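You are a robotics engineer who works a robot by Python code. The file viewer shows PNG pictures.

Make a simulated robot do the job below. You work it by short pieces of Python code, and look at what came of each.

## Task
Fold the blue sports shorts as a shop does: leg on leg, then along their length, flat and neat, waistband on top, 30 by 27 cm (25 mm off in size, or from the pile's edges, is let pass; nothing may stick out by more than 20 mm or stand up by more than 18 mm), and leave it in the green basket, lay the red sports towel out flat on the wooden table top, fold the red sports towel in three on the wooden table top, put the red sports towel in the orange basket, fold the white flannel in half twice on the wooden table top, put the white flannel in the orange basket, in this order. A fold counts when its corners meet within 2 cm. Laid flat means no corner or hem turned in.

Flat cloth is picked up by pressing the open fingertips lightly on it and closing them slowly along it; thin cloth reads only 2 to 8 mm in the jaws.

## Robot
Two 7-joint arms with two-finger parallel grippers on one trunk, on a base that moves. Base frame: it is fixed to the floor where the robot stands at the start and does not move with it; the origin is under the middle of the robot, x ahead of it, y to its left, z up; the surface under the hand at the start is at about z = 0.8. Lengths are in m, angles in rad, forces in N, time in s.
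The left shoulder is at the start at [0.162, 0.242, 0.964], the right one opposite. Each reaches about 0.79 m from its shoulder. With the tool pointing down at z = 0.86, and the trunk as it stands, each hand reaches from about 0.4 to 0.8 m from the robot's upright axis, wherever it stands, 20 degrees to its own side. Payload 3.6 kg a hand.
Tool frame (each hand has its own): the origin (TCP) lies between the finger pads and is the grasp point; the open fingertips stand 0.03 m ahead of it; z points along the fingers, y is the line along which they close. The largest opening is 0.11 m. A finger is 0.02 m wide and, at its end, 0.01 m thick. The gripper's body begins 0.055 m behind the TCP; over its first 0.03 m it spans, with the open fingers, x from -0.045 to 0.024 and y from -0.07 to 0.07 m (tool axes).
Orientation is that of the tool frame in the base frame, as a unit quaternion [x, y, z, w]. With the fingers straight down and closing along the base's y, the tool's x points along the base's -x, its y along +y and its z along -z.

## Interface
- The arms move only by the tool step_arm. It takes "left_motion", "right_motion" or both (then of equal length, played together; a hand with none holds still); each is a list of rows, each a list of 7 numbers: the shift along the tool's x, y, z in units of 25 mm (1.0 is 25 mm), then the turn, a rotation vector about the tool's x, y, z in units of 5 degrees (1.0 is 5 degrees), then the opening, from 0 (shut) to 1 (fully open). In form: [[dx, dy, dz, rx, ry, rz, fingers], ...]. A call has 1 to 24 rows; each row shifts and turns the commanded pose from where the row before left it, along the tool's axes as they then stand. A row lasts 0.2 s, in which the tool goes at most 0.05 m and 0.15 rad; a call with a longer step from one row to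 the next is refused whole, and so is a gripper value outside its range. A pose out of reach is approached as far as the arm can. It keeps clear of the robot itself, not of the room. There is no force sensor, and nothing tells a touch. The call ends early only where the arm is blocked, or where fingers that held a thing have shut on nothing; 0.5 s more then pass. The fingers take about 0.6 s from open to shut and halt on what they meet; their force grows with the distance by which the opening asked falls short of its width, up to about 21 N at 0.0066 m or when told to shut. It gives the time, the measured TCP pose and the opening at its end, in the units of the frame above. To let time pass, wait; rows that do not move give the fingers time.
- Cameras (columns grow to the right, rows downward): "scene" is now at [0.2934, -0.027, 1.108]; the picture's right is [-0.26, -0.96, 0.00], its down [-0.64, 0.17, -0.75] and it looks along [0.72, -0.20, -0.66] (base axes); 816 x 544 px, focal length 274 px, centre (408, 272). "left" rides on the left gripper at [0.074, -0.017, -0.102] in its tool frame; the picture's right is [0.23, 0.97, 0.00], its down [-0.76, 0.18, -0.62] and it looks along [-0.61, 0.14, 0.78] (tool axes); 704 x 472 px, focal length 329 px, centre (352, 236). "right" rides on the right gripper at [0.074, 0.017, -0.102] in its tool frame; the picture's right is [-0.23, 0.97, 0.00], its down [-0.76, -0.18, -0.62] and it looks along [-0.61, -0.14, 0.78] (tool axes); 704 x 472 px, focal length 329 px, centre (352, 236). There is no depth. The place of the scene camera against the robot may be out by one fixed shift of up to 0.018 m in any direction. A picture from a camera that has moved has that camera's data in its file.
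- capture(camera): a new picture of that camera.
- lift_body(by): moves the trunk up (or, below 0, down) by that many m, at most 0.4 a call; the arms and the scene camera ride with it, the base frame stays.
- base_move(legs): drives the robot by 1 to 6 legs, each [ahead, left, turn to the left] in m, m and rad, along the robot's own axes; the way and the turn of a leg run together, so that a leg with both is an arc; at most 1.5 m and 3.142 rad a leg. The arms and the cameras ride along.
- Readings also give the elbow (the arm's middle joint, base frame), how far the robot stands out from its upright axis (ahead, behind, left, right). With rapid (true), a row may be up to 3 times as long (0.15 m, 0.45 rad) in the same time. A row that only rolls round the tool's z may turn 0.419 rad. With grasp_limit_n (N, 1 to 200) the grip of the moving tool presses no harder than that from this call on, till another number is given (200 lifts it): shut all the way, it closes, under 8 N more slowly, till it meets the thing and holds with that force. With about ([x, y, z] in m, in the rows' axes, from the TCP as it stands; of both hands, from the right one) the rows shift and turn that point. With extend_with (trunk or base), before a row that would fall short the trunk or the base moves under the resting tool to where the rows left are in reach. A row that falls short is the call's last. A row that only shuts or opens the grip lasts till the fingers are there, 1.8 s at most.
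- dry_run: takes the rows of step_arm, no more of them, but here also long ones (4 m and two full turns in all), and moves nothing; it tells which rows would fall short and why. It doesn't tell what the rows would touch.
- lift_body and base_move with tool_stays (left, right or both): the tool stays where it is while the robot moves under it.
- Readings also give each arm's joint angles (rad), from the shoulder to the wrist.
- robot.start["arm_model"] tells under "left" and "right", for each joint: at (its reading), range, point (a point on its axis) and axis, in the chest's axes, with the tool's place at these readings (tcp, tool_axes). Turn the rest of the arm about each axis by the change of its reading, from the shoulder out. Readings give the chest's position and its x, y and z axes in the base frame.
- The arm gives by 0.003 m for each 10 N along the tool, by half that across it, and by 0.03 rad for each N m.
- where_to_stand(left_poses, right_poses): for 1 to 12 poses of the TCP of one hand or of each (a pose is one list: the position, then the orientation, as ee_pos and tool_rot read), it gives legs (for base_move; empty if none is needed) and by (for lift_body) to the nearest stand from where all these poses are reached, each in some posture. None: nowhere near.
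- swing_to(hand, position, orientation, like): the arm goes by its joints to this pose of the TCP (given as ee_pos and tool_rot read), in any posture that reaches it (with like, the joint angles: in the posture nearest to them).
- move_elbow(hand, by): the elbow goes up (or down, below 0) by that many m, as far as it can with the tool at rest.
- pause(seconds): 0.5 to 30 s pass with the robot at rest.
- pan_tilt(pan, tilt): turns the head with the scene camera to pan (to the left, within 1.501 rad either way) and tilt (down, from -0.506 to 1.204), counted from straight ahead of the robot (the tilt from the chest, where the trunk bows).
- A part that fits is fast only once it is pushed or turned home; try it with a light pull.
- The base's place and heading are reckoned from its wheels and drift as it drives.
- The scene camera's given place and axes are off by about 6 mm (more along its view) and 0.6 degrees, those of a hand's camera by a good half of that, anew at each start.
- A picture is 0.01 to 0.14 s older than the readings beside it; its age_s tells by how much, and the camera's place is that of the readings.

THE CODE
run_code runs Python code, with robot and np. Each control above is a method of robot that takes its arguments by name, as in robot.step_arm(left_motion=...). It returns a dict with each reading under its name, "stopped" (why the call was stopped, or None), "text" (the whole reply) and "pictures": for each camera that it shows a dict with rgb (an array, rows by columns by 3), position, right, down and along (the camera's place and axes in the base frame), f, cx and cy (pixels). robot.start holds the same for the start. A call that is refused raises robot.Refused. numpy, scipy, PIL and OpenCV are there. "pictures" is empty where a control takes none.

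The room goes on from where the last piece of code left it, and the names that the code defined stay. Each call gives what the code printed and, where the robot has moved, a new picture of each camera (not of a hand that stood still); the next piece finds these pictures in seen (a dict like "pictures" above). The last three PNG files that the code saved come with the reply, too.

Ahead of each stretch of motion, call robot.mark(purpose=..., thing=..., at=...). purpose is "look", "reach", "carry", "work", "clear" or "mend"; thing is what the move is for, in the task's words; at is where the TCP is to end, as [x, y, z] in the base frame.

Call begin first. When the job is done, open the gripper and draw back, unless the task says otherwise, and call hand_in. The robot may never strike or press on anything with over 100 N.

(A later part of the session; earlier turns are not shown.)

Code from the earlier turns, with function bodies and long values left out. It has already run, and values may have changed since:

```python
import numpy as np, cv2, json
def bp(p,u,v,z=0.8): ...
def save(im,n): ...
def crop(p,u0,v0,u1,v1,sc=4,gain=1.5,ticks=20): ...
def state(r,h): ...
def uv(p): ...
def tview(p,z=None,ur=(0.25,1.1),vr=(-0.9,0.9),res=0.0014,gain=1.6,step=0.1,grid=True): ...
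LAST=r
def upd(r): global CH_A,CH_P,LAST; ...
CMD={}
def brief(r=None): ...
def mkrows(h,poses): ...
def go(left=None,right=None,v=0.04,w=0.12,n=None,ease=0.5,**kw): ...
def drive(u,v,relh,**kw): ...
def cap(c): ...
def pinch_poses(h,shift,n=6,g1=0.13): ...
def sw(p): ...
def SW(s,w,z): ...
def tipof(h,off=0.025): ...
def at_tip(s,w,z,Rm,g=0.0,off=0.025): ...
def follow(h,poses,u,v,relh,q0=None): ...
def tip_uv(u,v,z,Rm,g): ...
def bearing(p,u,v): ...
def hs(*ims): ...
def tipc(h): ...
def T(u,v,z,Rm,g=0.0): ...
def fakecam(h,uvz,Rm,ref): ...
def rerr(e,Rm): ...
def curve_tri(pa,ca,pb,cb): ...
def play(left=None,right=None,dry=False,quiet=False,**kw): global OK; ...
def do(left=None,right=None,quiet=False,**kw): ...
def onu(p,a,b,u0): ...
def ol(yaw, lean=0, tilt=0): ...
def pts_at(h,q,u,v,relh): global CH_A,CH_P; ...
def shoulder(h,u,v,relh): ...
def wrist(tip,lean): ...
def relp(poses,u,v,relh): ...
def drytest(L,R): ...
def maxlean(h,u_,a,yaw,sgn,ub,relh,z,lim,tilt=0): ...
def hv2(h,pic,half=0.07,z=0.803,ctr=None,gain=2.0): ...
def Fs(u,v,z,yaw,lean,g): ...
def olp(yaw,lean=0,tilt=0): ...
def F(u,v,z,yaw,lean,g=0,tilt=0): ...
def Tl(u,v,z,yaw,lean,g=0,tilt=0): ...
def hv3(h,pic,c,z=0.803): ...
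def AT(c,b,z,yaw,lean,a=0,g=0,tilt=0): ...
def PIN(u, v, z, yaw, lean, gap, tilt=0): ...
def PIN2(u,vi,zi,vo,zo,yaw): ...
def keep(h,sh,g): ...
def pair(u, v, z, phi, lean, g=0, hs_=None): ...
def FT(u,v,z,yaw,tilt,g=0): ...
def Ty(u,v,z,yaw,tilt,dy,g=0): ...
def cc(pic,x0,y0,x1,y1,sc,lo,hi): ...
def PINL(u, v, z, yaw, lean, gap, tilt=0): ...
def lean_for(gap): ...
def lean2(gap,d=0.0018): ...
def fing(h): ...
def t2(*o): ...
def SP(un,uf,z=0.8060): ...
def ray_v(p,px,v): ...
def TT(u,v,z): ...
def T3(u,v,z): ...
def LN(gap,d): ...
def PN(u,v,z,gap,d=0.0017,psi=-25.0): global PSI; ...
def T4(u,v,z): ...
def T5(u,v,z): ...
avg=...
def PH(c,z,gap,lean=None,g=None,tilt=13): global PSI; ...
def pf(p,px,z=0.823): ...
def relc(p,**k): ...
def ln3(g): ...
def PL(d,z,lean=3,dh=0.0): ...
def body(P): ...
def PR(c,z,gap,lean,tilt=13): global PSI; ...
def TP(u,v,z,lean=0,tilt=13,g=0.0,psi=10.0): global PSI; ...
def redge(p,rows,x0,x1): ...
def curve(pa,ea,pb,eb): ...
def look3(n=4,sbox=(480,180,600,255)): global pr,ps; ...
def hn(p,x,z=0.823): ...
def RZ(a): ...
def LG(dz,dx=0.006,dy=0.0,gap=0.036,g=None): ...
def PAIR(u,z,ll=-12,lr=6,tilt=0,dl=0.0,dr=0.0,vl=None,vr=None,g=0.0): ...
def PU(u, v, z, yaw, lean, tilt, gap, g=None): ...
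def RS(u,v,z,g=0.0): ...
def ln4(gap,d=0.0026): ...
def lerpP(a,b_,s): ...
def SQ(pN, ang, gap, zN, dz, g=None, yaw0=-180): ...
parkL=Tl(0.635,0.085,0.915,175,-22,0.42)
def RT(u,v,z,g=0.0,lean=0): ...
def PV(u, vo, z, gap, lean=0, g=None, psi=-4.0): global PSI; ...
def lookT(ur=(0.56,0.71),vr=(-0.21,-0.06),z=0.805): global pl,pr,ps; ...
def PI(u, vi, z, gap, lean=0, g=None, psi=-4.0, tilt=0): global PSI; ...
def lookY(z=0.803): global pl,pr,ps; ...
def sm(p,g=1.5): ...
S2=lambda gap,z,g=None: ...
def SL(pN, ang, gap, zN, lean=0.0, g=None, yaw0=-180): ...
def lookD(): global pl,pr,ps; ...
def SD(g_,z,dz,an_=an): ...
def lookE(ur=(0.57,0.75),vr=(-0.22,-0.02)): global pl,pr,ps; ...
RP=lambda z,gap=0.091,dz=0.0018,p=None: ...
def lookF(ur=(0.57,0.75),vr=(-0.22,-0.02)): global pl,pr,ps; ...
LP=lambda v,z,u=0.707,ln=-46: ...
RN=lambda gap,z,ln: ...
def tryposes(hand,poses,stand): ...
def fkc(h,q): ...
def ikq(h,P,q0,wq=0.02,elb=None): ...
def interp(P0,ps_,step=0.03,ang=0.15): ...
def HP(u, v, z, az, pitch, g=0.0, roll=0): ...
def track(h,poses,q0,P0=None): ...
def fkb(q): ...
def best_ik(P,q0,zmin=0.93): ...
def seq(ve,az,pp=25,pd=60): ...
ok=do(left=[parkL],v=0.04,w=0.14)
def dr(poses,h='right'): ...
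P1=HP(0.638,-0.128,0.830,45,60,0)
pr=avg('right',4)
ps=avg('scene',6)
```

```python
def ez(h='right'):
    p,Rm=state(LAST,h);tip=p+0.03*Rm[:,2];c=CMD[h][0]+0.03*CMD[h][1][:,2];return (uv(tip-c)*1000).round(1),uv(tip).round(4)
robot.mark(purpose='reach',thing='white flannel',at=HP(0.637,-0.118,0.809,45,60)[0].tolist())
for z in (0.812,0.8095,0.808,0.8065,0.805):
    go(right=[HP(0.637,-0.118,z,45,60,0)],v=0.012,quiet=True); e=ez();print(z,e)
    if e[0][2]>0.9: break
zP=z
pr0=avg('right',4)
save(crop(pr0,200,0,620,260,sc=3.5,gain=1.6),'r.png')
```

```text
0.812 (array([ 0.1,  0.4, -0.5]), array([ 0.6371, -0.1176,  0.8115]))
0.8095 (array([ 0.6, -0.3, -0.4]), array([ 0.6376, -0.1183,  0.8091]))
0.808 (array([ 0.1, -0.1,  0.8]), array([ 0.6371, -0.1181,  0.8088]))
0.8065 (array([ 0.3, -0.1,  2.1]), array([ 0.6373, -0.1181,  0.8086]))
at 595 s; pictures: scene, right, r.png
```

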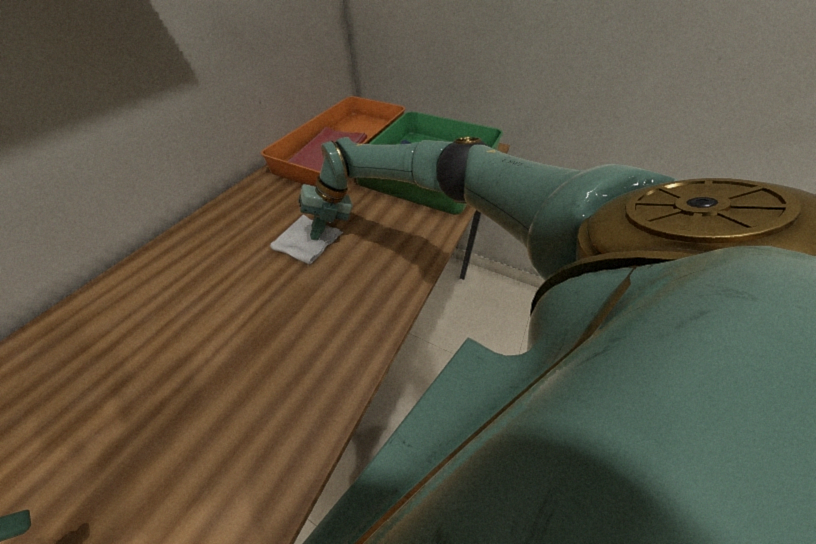

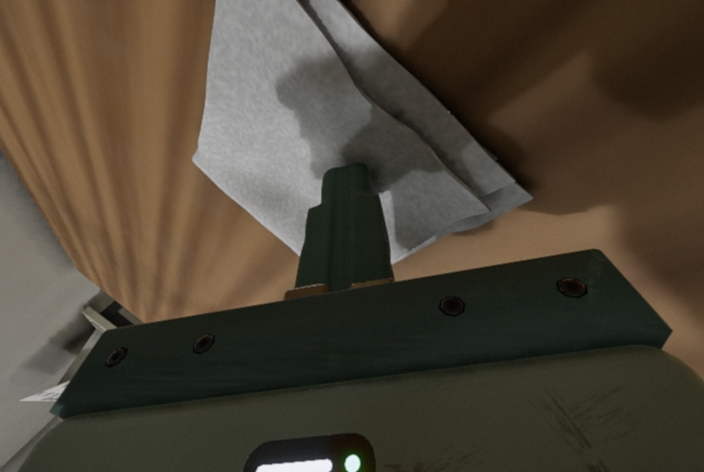

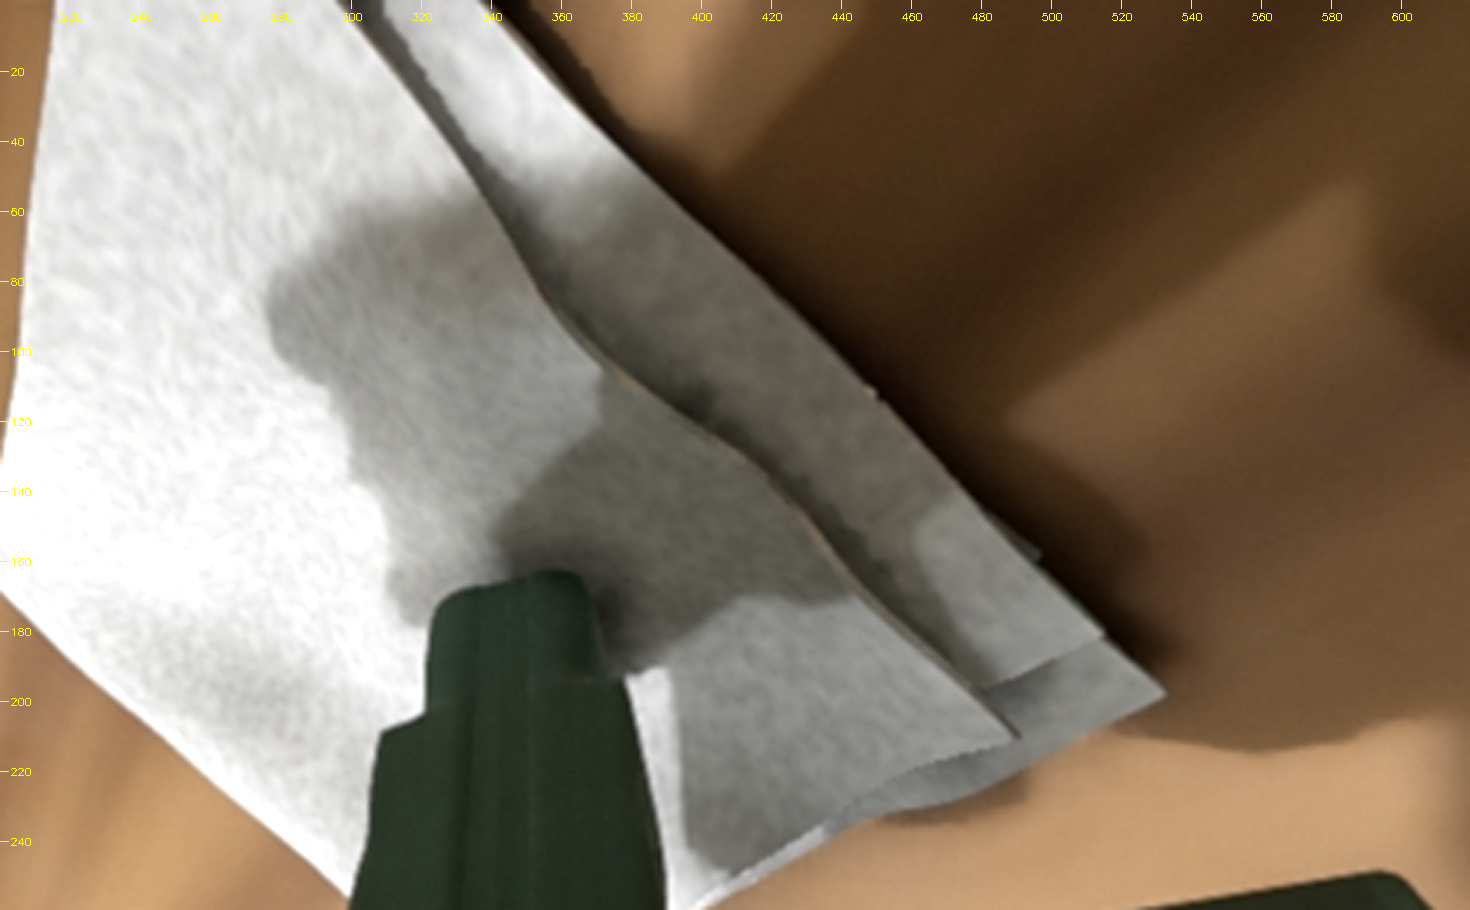

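```python
for n,a,b in [('second',(522.5,181),(532.5,197.5)),('third',(504,168),(514.5,181)),('top',(486,190.5),(490.5,211)),('bottom',(490.5,149),(496.5,158))]:
    print(n,t2((pr,*a),(pr0,*b)),uv(bp(pr0,*b,0.803)).round(4))
robot.mark(purpose='carry',thing='white flannel',at=HP(0.325,-0.20,0.808,20,60)[0].tolist())
do(right=[HP(0.587,-0.134,0.8073,41,60,0)],v=0.02,quiet=True);print(ez())
pr1=avg('right',4)
save(crop(pr1,200,0,620,260,sc=3.5,gain=1.6),'r.png')
save(np.hstack([crop(pr0,460,130,560,230,sc=8,gain=1.8,ticks=10),crop(pr1,460,130,560,230,sc=8,gain=1.8,ticks=10)]),'c.png')
```

```text
second (array([ 0.5892, -0.1682,  0.8066]), [array([-0.7,  0.4]), array([ 0.8, -0.4])]) [ 0.5877 -0.166   0.803 ]
third (array([ 0.6004, -0.1722,  0.8151]), [array([ 0.7, -0.5]), array([-0.9,  0.6])]) [ 0.5962 -0.166   0.803 ]
top (array([ 0.6021, -0.1695,  0.83  ]), [array([-0.4,  0.1]), array([ 0.4, -0.1])]) [ 0.5917 -0.151   0.803 ]
bottom (array([ 0.6064, -0.1674,  0.8026]), [array([ 0.2, -0.2]), array([-0.3,  0.2])]) [ 0.6065 -0.1678  0.803 ]
(array([ 0.6, -0.5,  1. ]), array([ 0.5876, -0.1345,  0.8083]))
at 596 s; pictures: scene, right, r.png, c.png
```

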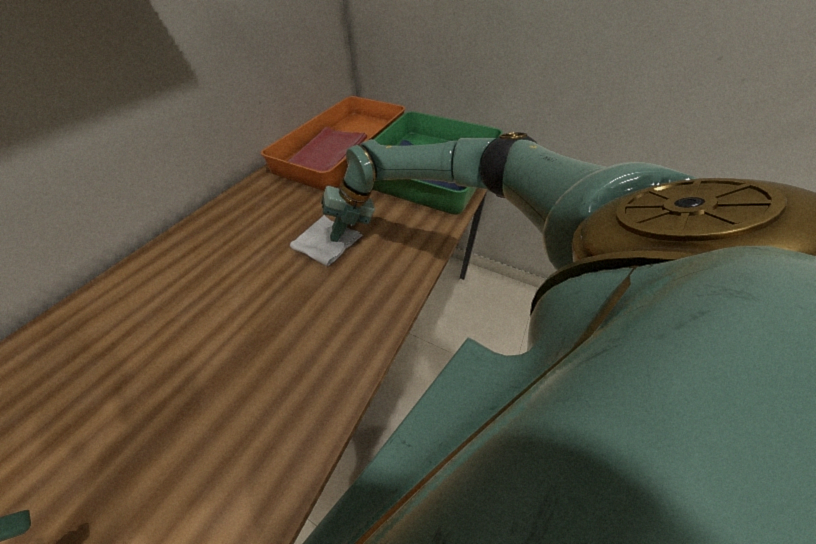

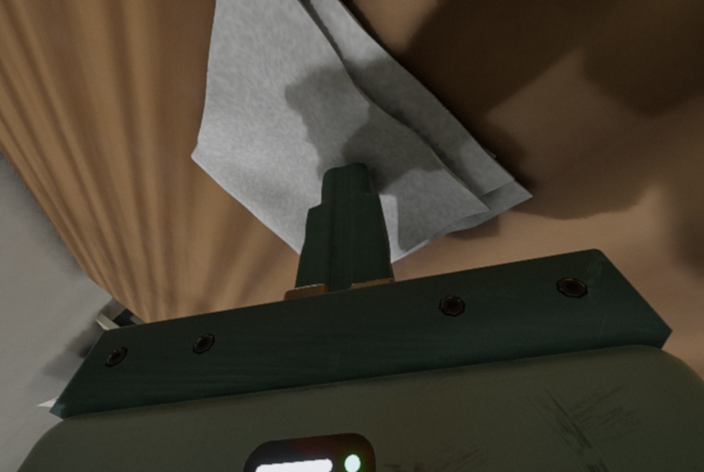

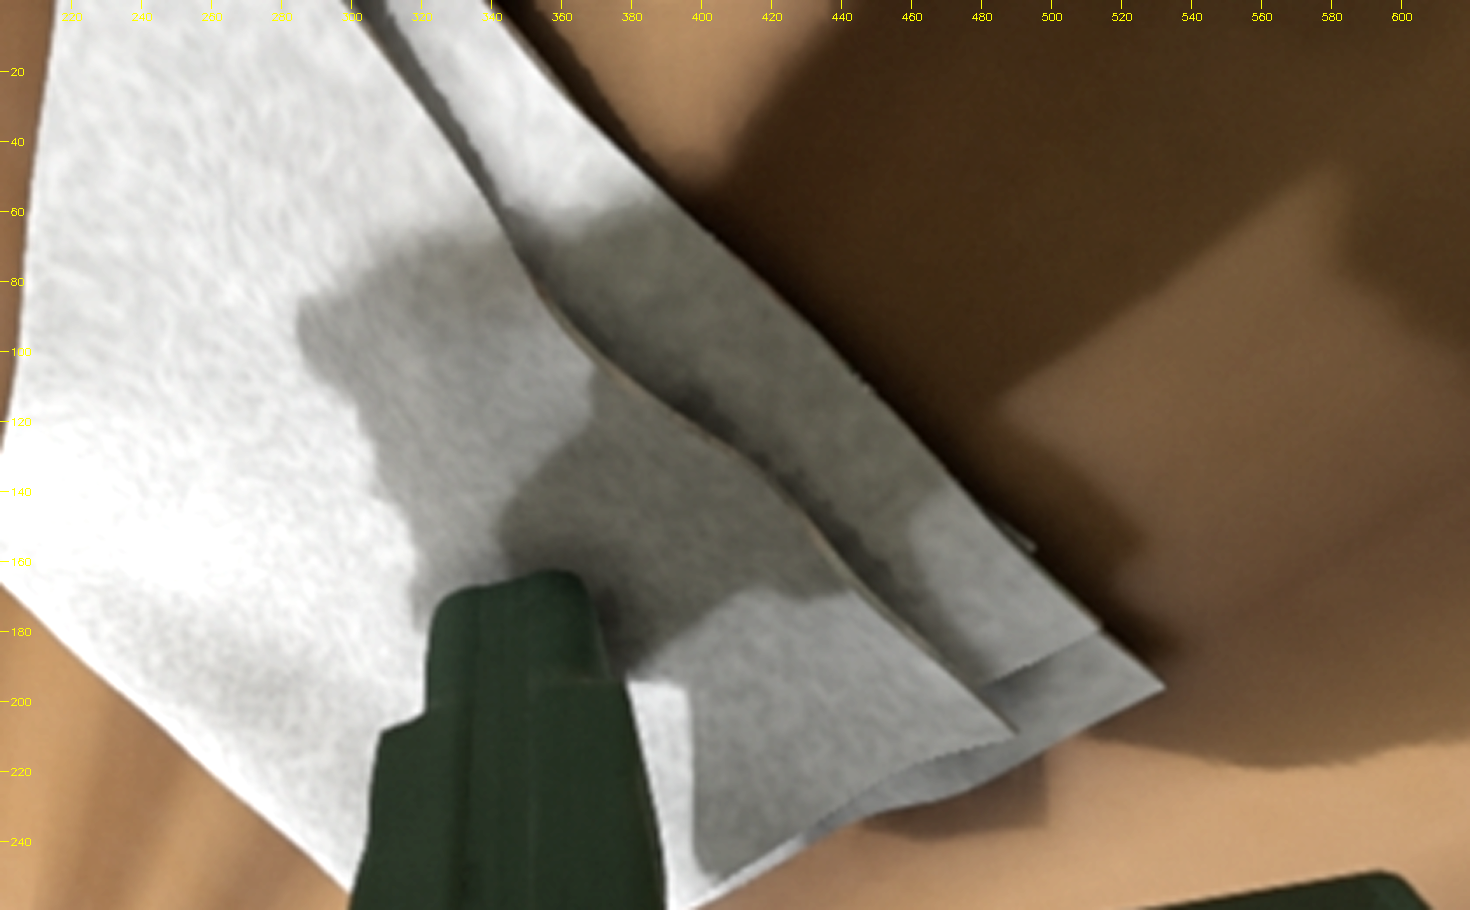

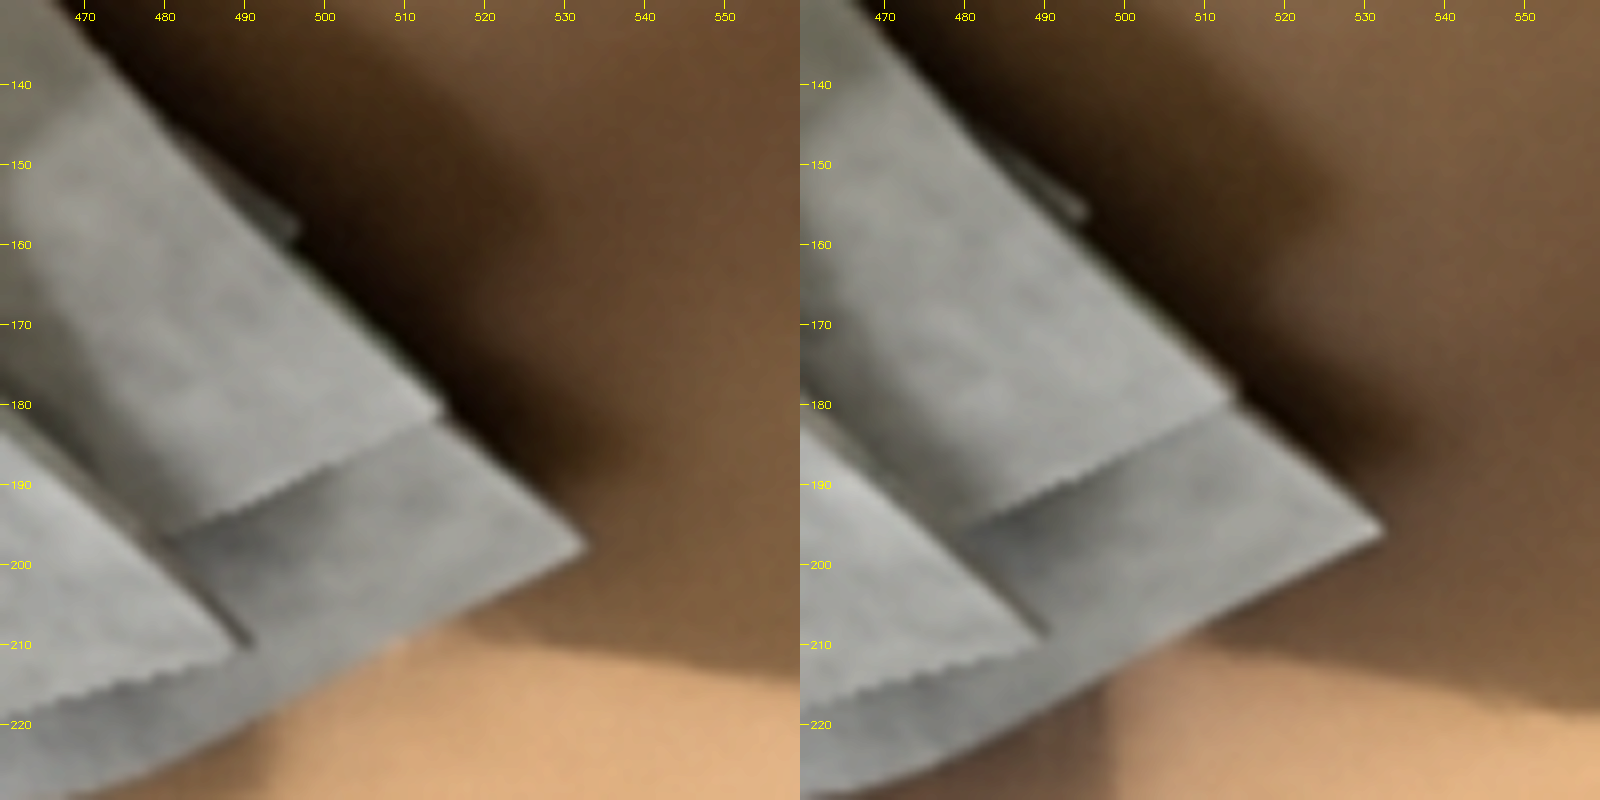

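```python
do(right=[HP(0.54,-0.152,0.8068,27,60,0),HP(0.485,-0.172,0.8065,20,60,0)],v=0.04,w=0.13,quiet=True);print(ez(),LAST['t'])
pr2=avg('right',4)
save(crop(pr2,200,0,620,260,sc=3.5,gain=1.6),'r.png')
save(np.hstack([crop(pr1,460,130,560,230,sc=8,gain=1.8,ticks=10),crop(pr2,460,130,560,230,sc=8,gain=1.8,ticks=10)]),'c.png')
brief()
```

```text
(array([1.1, 0.4, 1.6]), array([ 0.4861, -0.1716,  0.8081])) 596.9
left uv [0.566  0.4645 0.9427] err mm [-0.6 -0.2  0.3] rot err [0. 0. 0.] gap 0.0458 q [1.3, 1.18, -1.23, 2.04, -1.94, 1.56, 0.25] elbow [0.43 0.78 1.12]
right uv [ 0.4718 -0.1767  0.834 ] err mm [0.9 0.4 1.5] rot err [-0.2 -0.4  0.1] gap 0.0 q [1.03, 1.26, -1.26, 1.69, -1.9, 0.84, 1.07] elbow [ 0.11 -0.22  1.1 ]
t 596.9 base uv [0.0826 0.3326] rel heading -15.79 chest z 1.1719 stopped None
at 597 s; pictures: scene, right, r.png, c.png
```

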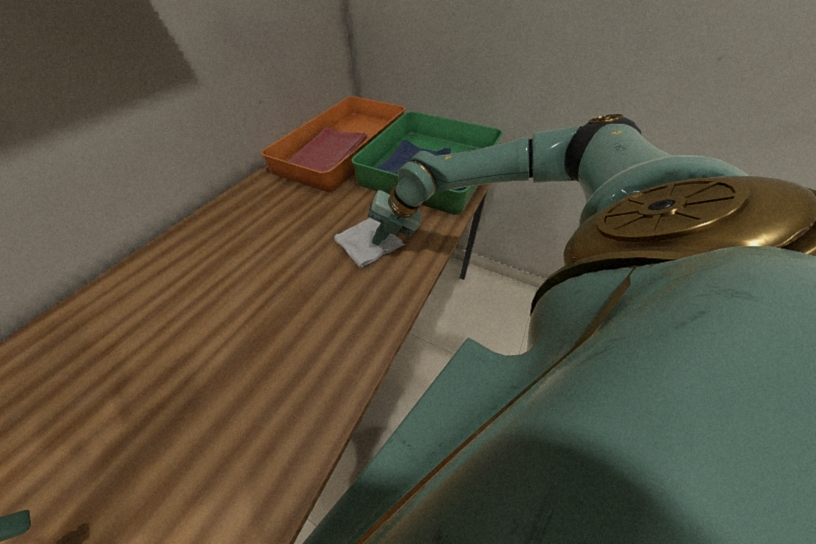

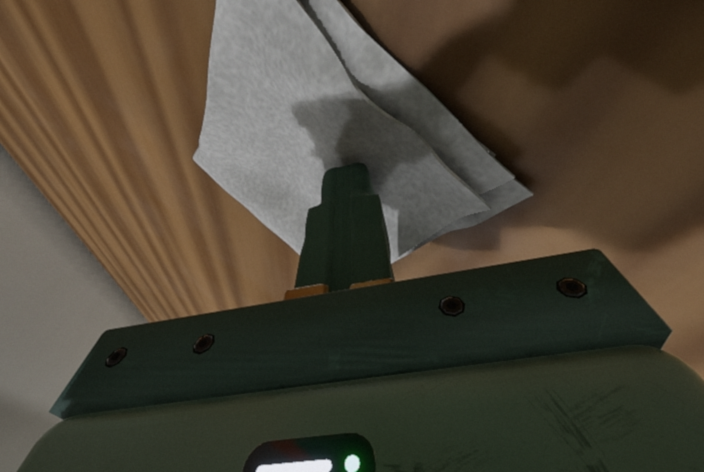

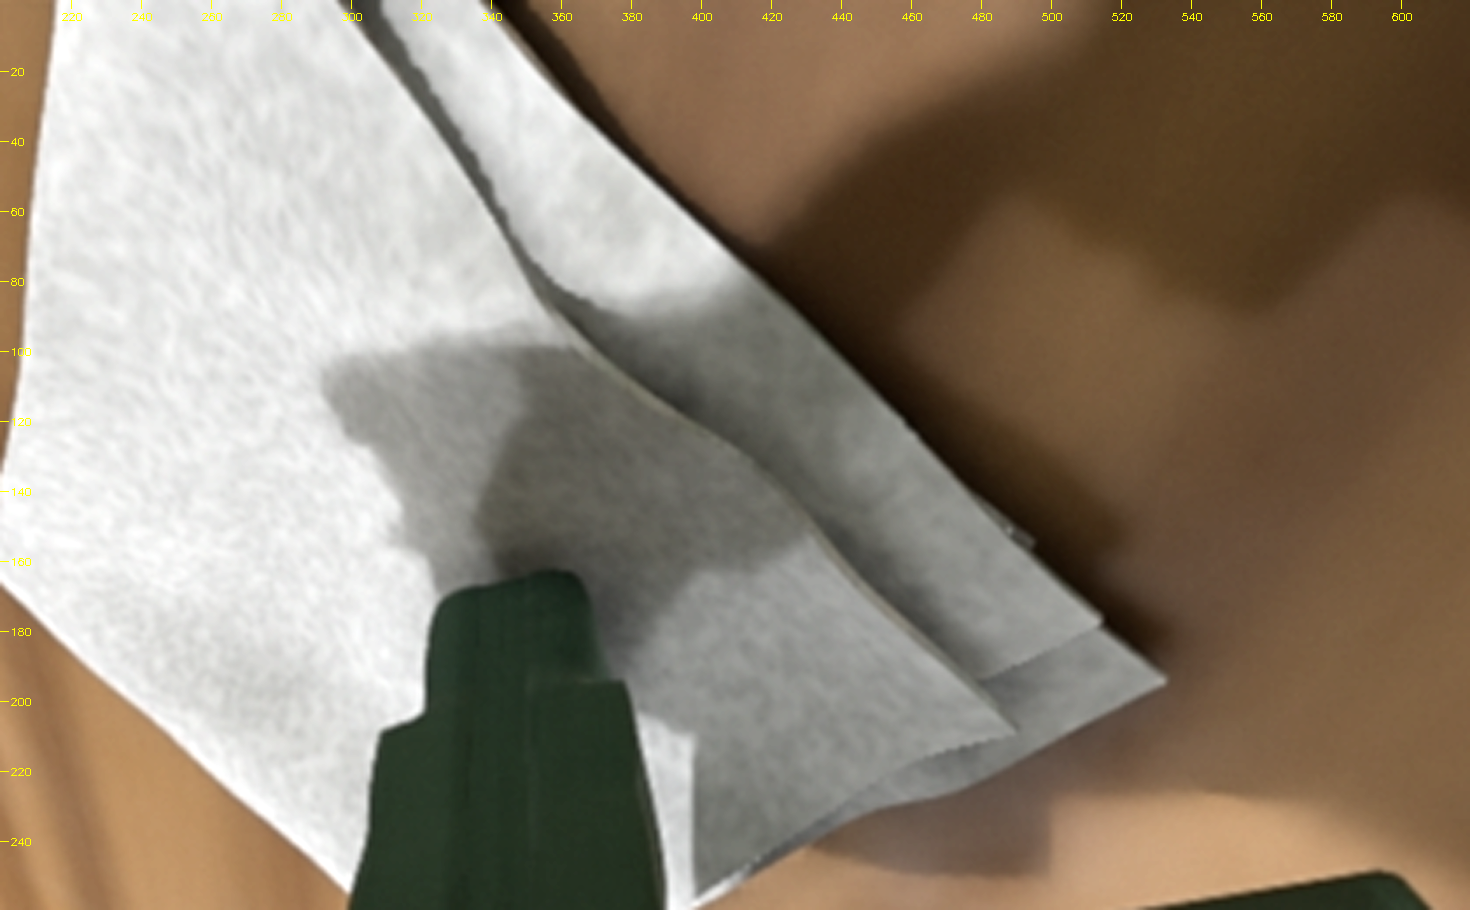

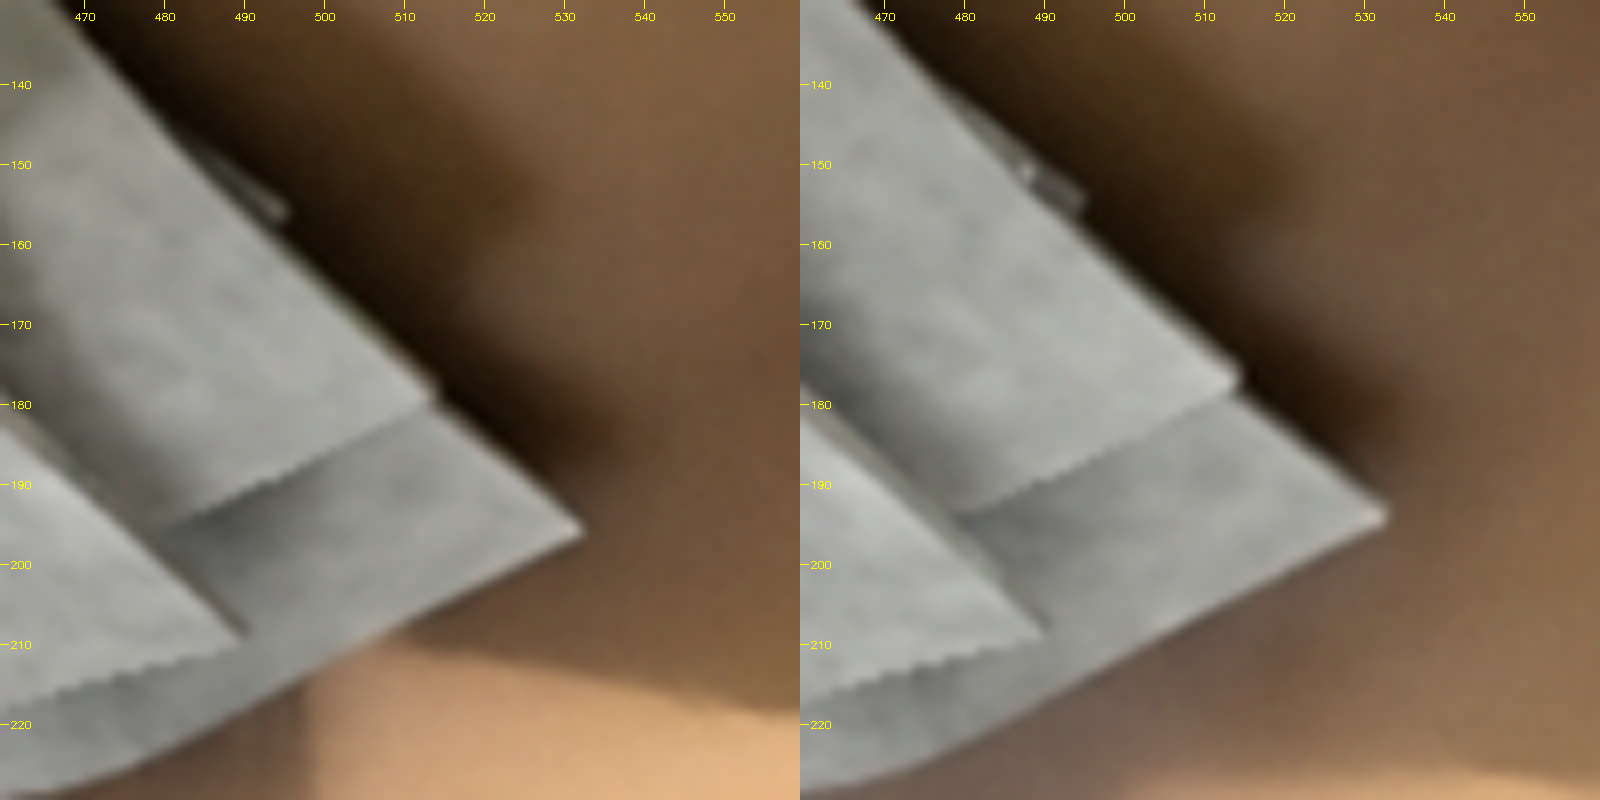

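```python
do(right=[HP(0.336,-0.198,0.8063,20,60,0)],v=0.04,w=0.13,quiet=True);print(ez(),LAST['t'])
pr3=avg('right',4); ps=avg('scene',8)
save(crop(pr3,200,0,660,300,sc=3.3,gain=1.6),'r.png')
save(tview(pr3,0.799,(0.24,0.46),(-0.32,-0.08),res=0.00025,step=0.01,gain=1.5),'t.png')
save(crop(ps,390,190,510,290,sc=9,gain=1.4,ticks=10),'s.png')
brief()
```

```text
(array([ 1.3, -0.6,  1.6]), array([ 0.3373, -0.1986,  0.8079])) 598.4
left uv [0.5663 0.4644 0.9426] err mm [-0.3 -0.3  0.2] rot err [0. 0. 0.] gap 0.0458 q [1.3, 1.18, -1.23, 2.04, -1.94, 1.56, 0.25] elbow [0.43 0.78 1.12]
right uv [ 0.3232 -0.2038  0.8339] err mm [ 1.3 -0.6  1.6] rot err [-0.1 -0.1  0.2] gap 0.0 q [0.82, 1.69, -1.34, 1.95, -1.52, 0.49, 0.86] elbow [ 0.01 -0.22  1.18]
t 598.4 base uv [0.0826 0.3326] rel heading -15.79 chest z 1.1719 stopped None
at 598 s; pictures: scene, right, r.png, t.png, s.png
```

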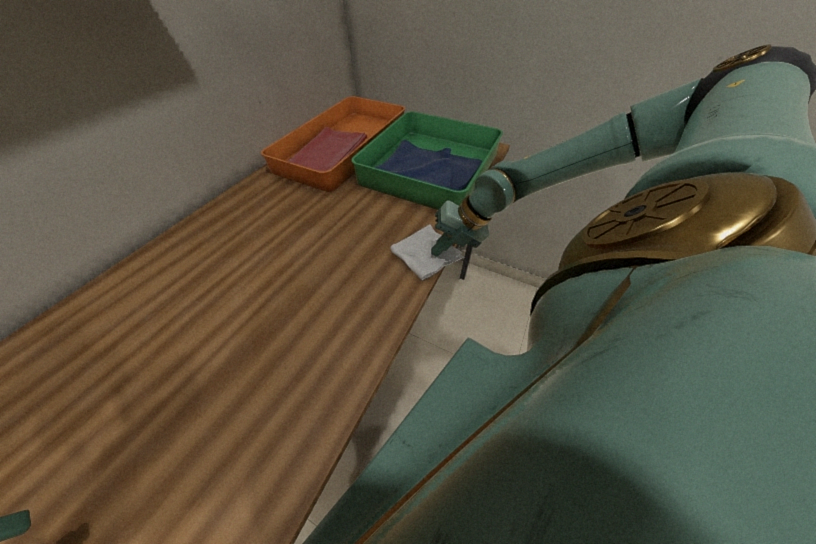

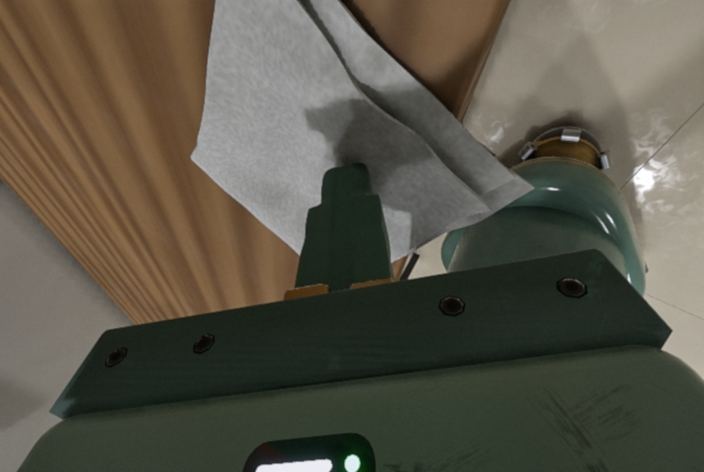

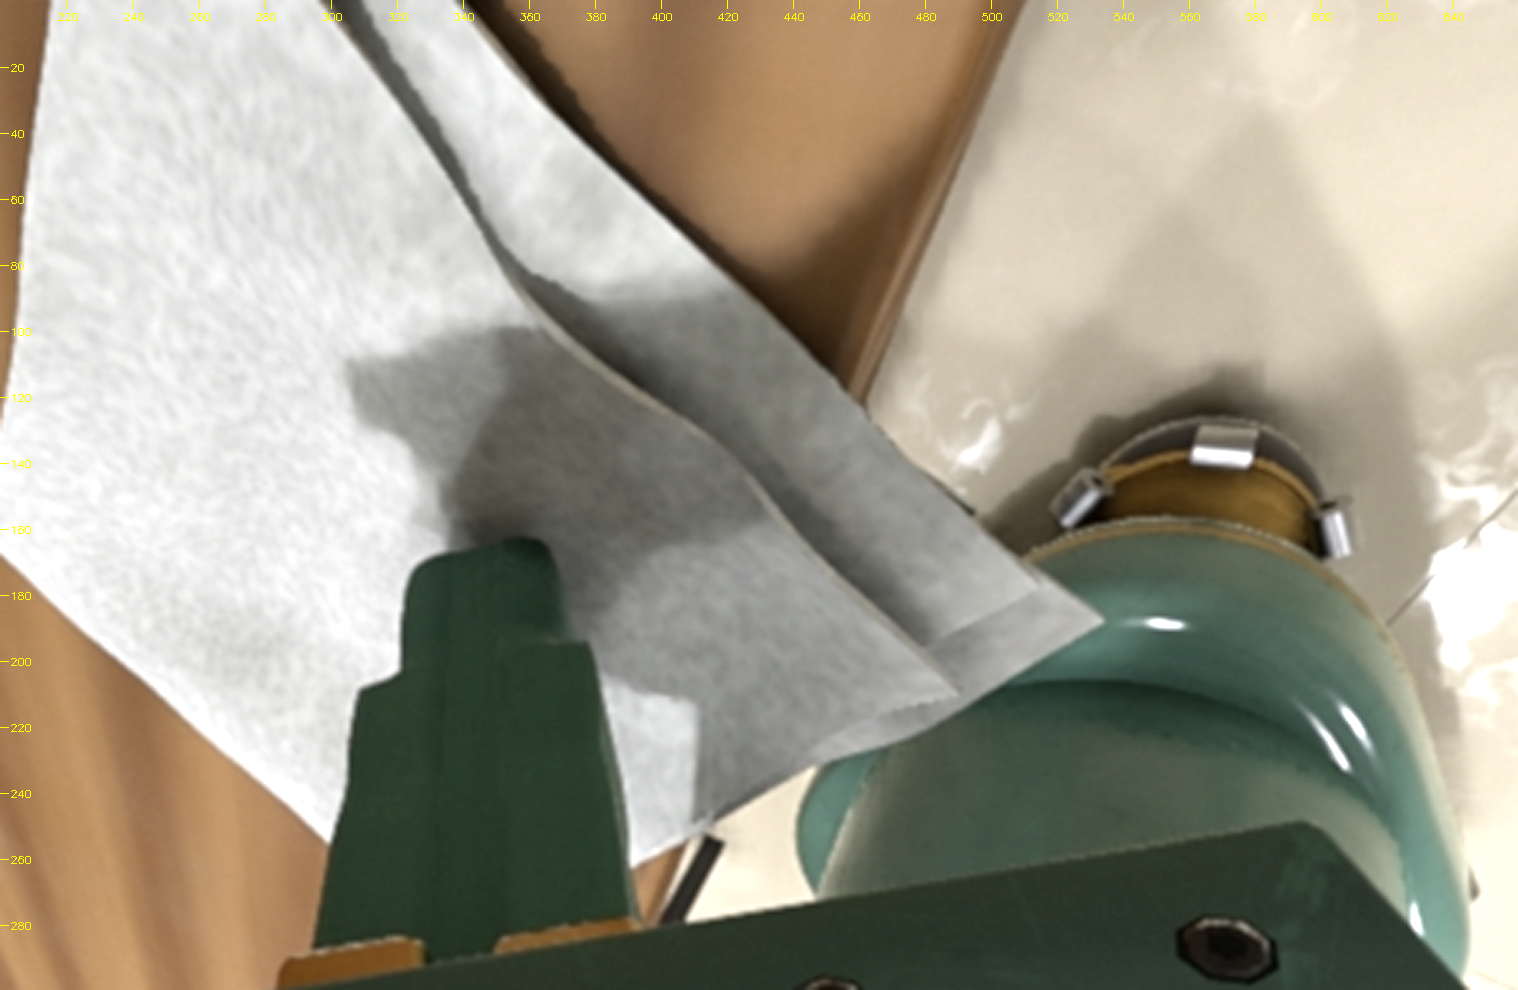

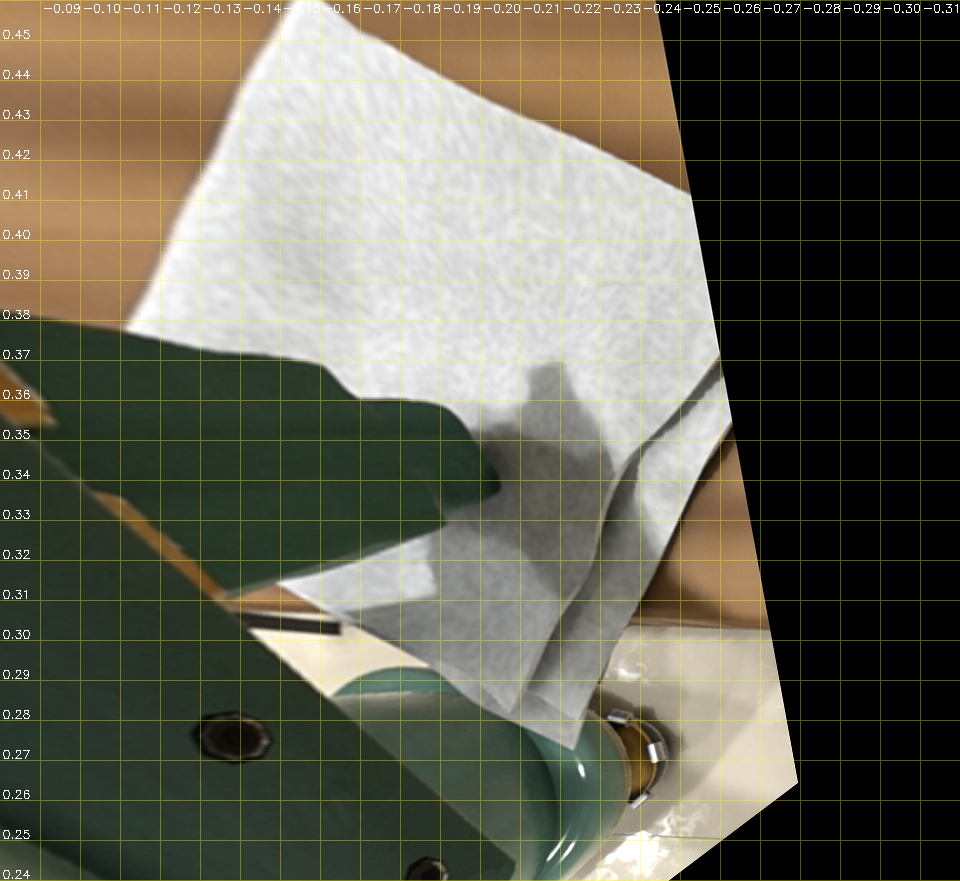

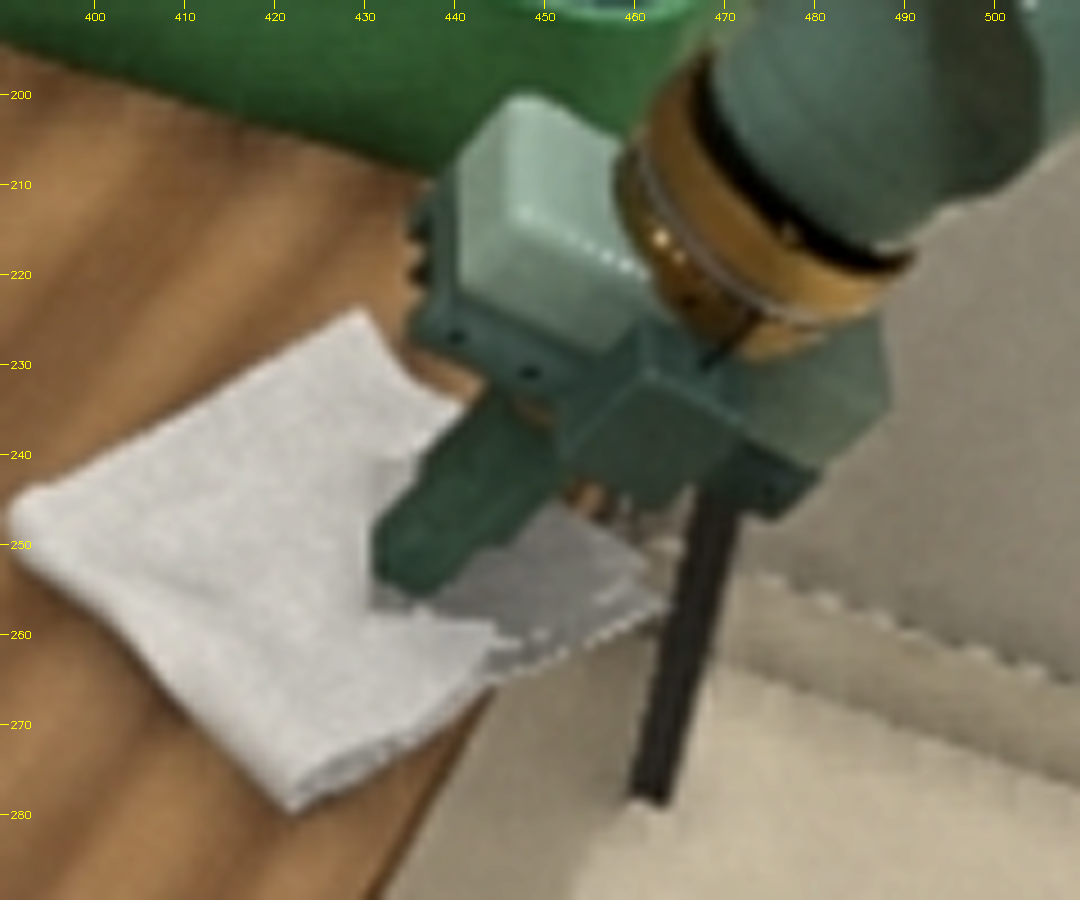

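```python
def LF(u,v,z,az,pitch,gap,g=None):
    # point = tip edge (centre) of the lower finger's pad
    d=np.array([np.cos(np.radians(az)),np.sin(np.radians(az))]);s=np.sin(np.radians(pitch));c=np.cos(np.radians(pitch))
    return HP(u+d[0]*s*gap/2,v+d[1]*s*gap/2,z+c*gap/2,az,pitch,gap/0.11 if g is None else g)
vn=lambda u,n0: (n0+0.342*u)/0.94
n0=-0.3057+0.342*0.014
A=[HP(0.321,-0.1985,0.8065,20,60,0)]
B=[HP(0.319,-0.199,0.826,20,58,0.02),LF(0.262,vn(0.262,n0),0.832,20,40,0.03),LF(0.232,vn(0.232,n0),0.802,20,24,0.055),LF(0.243,vn(0.243,n0),0.766,20,15,0.062),LF(0.280,vn(0.280,n0),0.762,20,15,0.062)]
C=[LF(0.298,vn(0.298,n0),0.80,20,15,0.004),HP(0.33,-0.195,0.86,22,35,0),HP(0.37,-0.18,0.95,30,60,0),HP(0.40,-0.17,1.05,45,70,0)]
print(dr(A+B+C))
res,q=track('right',A+B+C,LAST['right_joint angles']);[print(r) for r in res]
for P in B: print(body(P).min(0).round(3),body(P).max(0).round(3))
```

```text
every row is in reach
([0.81, 1.73, -1.37, 1.97, -1.47, 0.45, 0.82], np.float64(0.0), np.float64(0.0), [0.0, -0.22, 1.19])
([0.85, 1.78, -1.39, 2.0, -1.36, 0.44, 0.72], np.float64(0.0), np.float64(0.0), [-0.01, -0.21, 1.2])
([1.6, 1.98, -2.13, 1.87, -0.61, 0.62, -0.33], np.float64(0.0), np.float64(0.0), [-0.09, -0.18, 1.17])
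([1.84, 1.98, -2.52, 1.61, -0.19, 0.98, -1.03], np.float64(0.1), np.float64(0.0), [-0.09, -0.17, 1.13])
([1.24, 1.51, -2.52, 1.39, 0.49, 1.52, -1.81], np.float64(0.0), np.float64(0.0), [0.03, -0.22, 1.13])
([1.29, 1.47, -2.49, 1.45, 0.56, 1.4, -1.78], np.float64(0.0), np.float64(0.0), [0.04, -0.23, 1.13])
([1.33, 1.51, -2.46, 1.5, 0.54, 1.31, -1.72], np.float64(0.0), np.float64(0.0), [0.03, -0.22, 1.13])
([1.09, 1.82, -1.73, 1.91, -0.02, 0.51, -0.71], np.float64(0.0), np.float64(0.0), [-0.03, -0.21, 1.19])
([0.06, 2.17, -0.51, 2.04, -0.62, 0.55, 0.23], np.float64(0.0), np.float64(0.0), [0.06, -0.19, 1.33])
([-0.02, 2.4, -0.22, 1.86, -0.68, 1.03, 0.05], np.float64(0.0), np.float64(0.0), [0.1, -0.14, 1.39])
[ 0.191 -0.263  0.861] [ 0.341 -0.152  0.961]
[ 0.131 -0.29   0.845] [ 0.26  -0.186  0.971]
[ 0.102 -0.3    0.798] [ 0.205 -0.206  0.938]
[ 0.114 -0.296  0.75 ] [ 0.199 -0.209  0.893]
[ 0.151 -0.282  0.746] [ 0.236 -0.195  0.889]
at 598 s; pictures: scene
```

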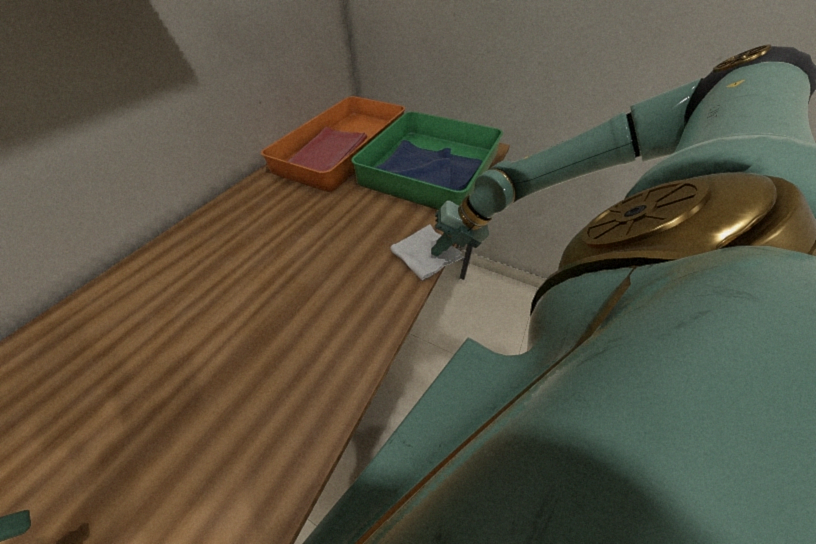

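```python
do(right=A,v=0.02,quiet=True);print(ez())
robot.mark(purpose='reach',thing='white flannel',at=C[0][0].tolist())
do(right=B[:4],v=0.025,w=0.10)
pr=avg('right',4); ps=avg('scene',8)
save(crop(pr,150,0,600,300,sc=3.3,gain=1.6),'r.png')
save(crop(ps,390,190,530,300,sc=8,gain=1.4,ticks=10),'s.png')
```

```text
(array([ 1. , -0.6,  1.5]), array([ 0.322 , -0.1991,  0.808 ]))
left uv [0.5661 0.464  0.9429] err mm [-0.5 -0.7  0.5] rot err [0. 0. 0.] gap 0.0458 q [1.3, 1.18, -1.23, 2.04, -1.94, 1.55, 0.25] elbow [0.43 0.78 1.12]
right uv [ 0.2233 -0.2399  0.8037] err mm [-0. -1. -0.] rot err [ 0.3 -0.   0.2] gap 0.0628 q [1.28, 1.48, -2.58, 1.38, 0.5, 1.55, -1.82] elbow [ 0.03 -0.22  1.13]
t 602.0 base uv [0.0825 0.3325] rel heading -15.9 chest z 1.1748 stopped None
at 602 s; pictures: scene, right, r.png, s.png
```

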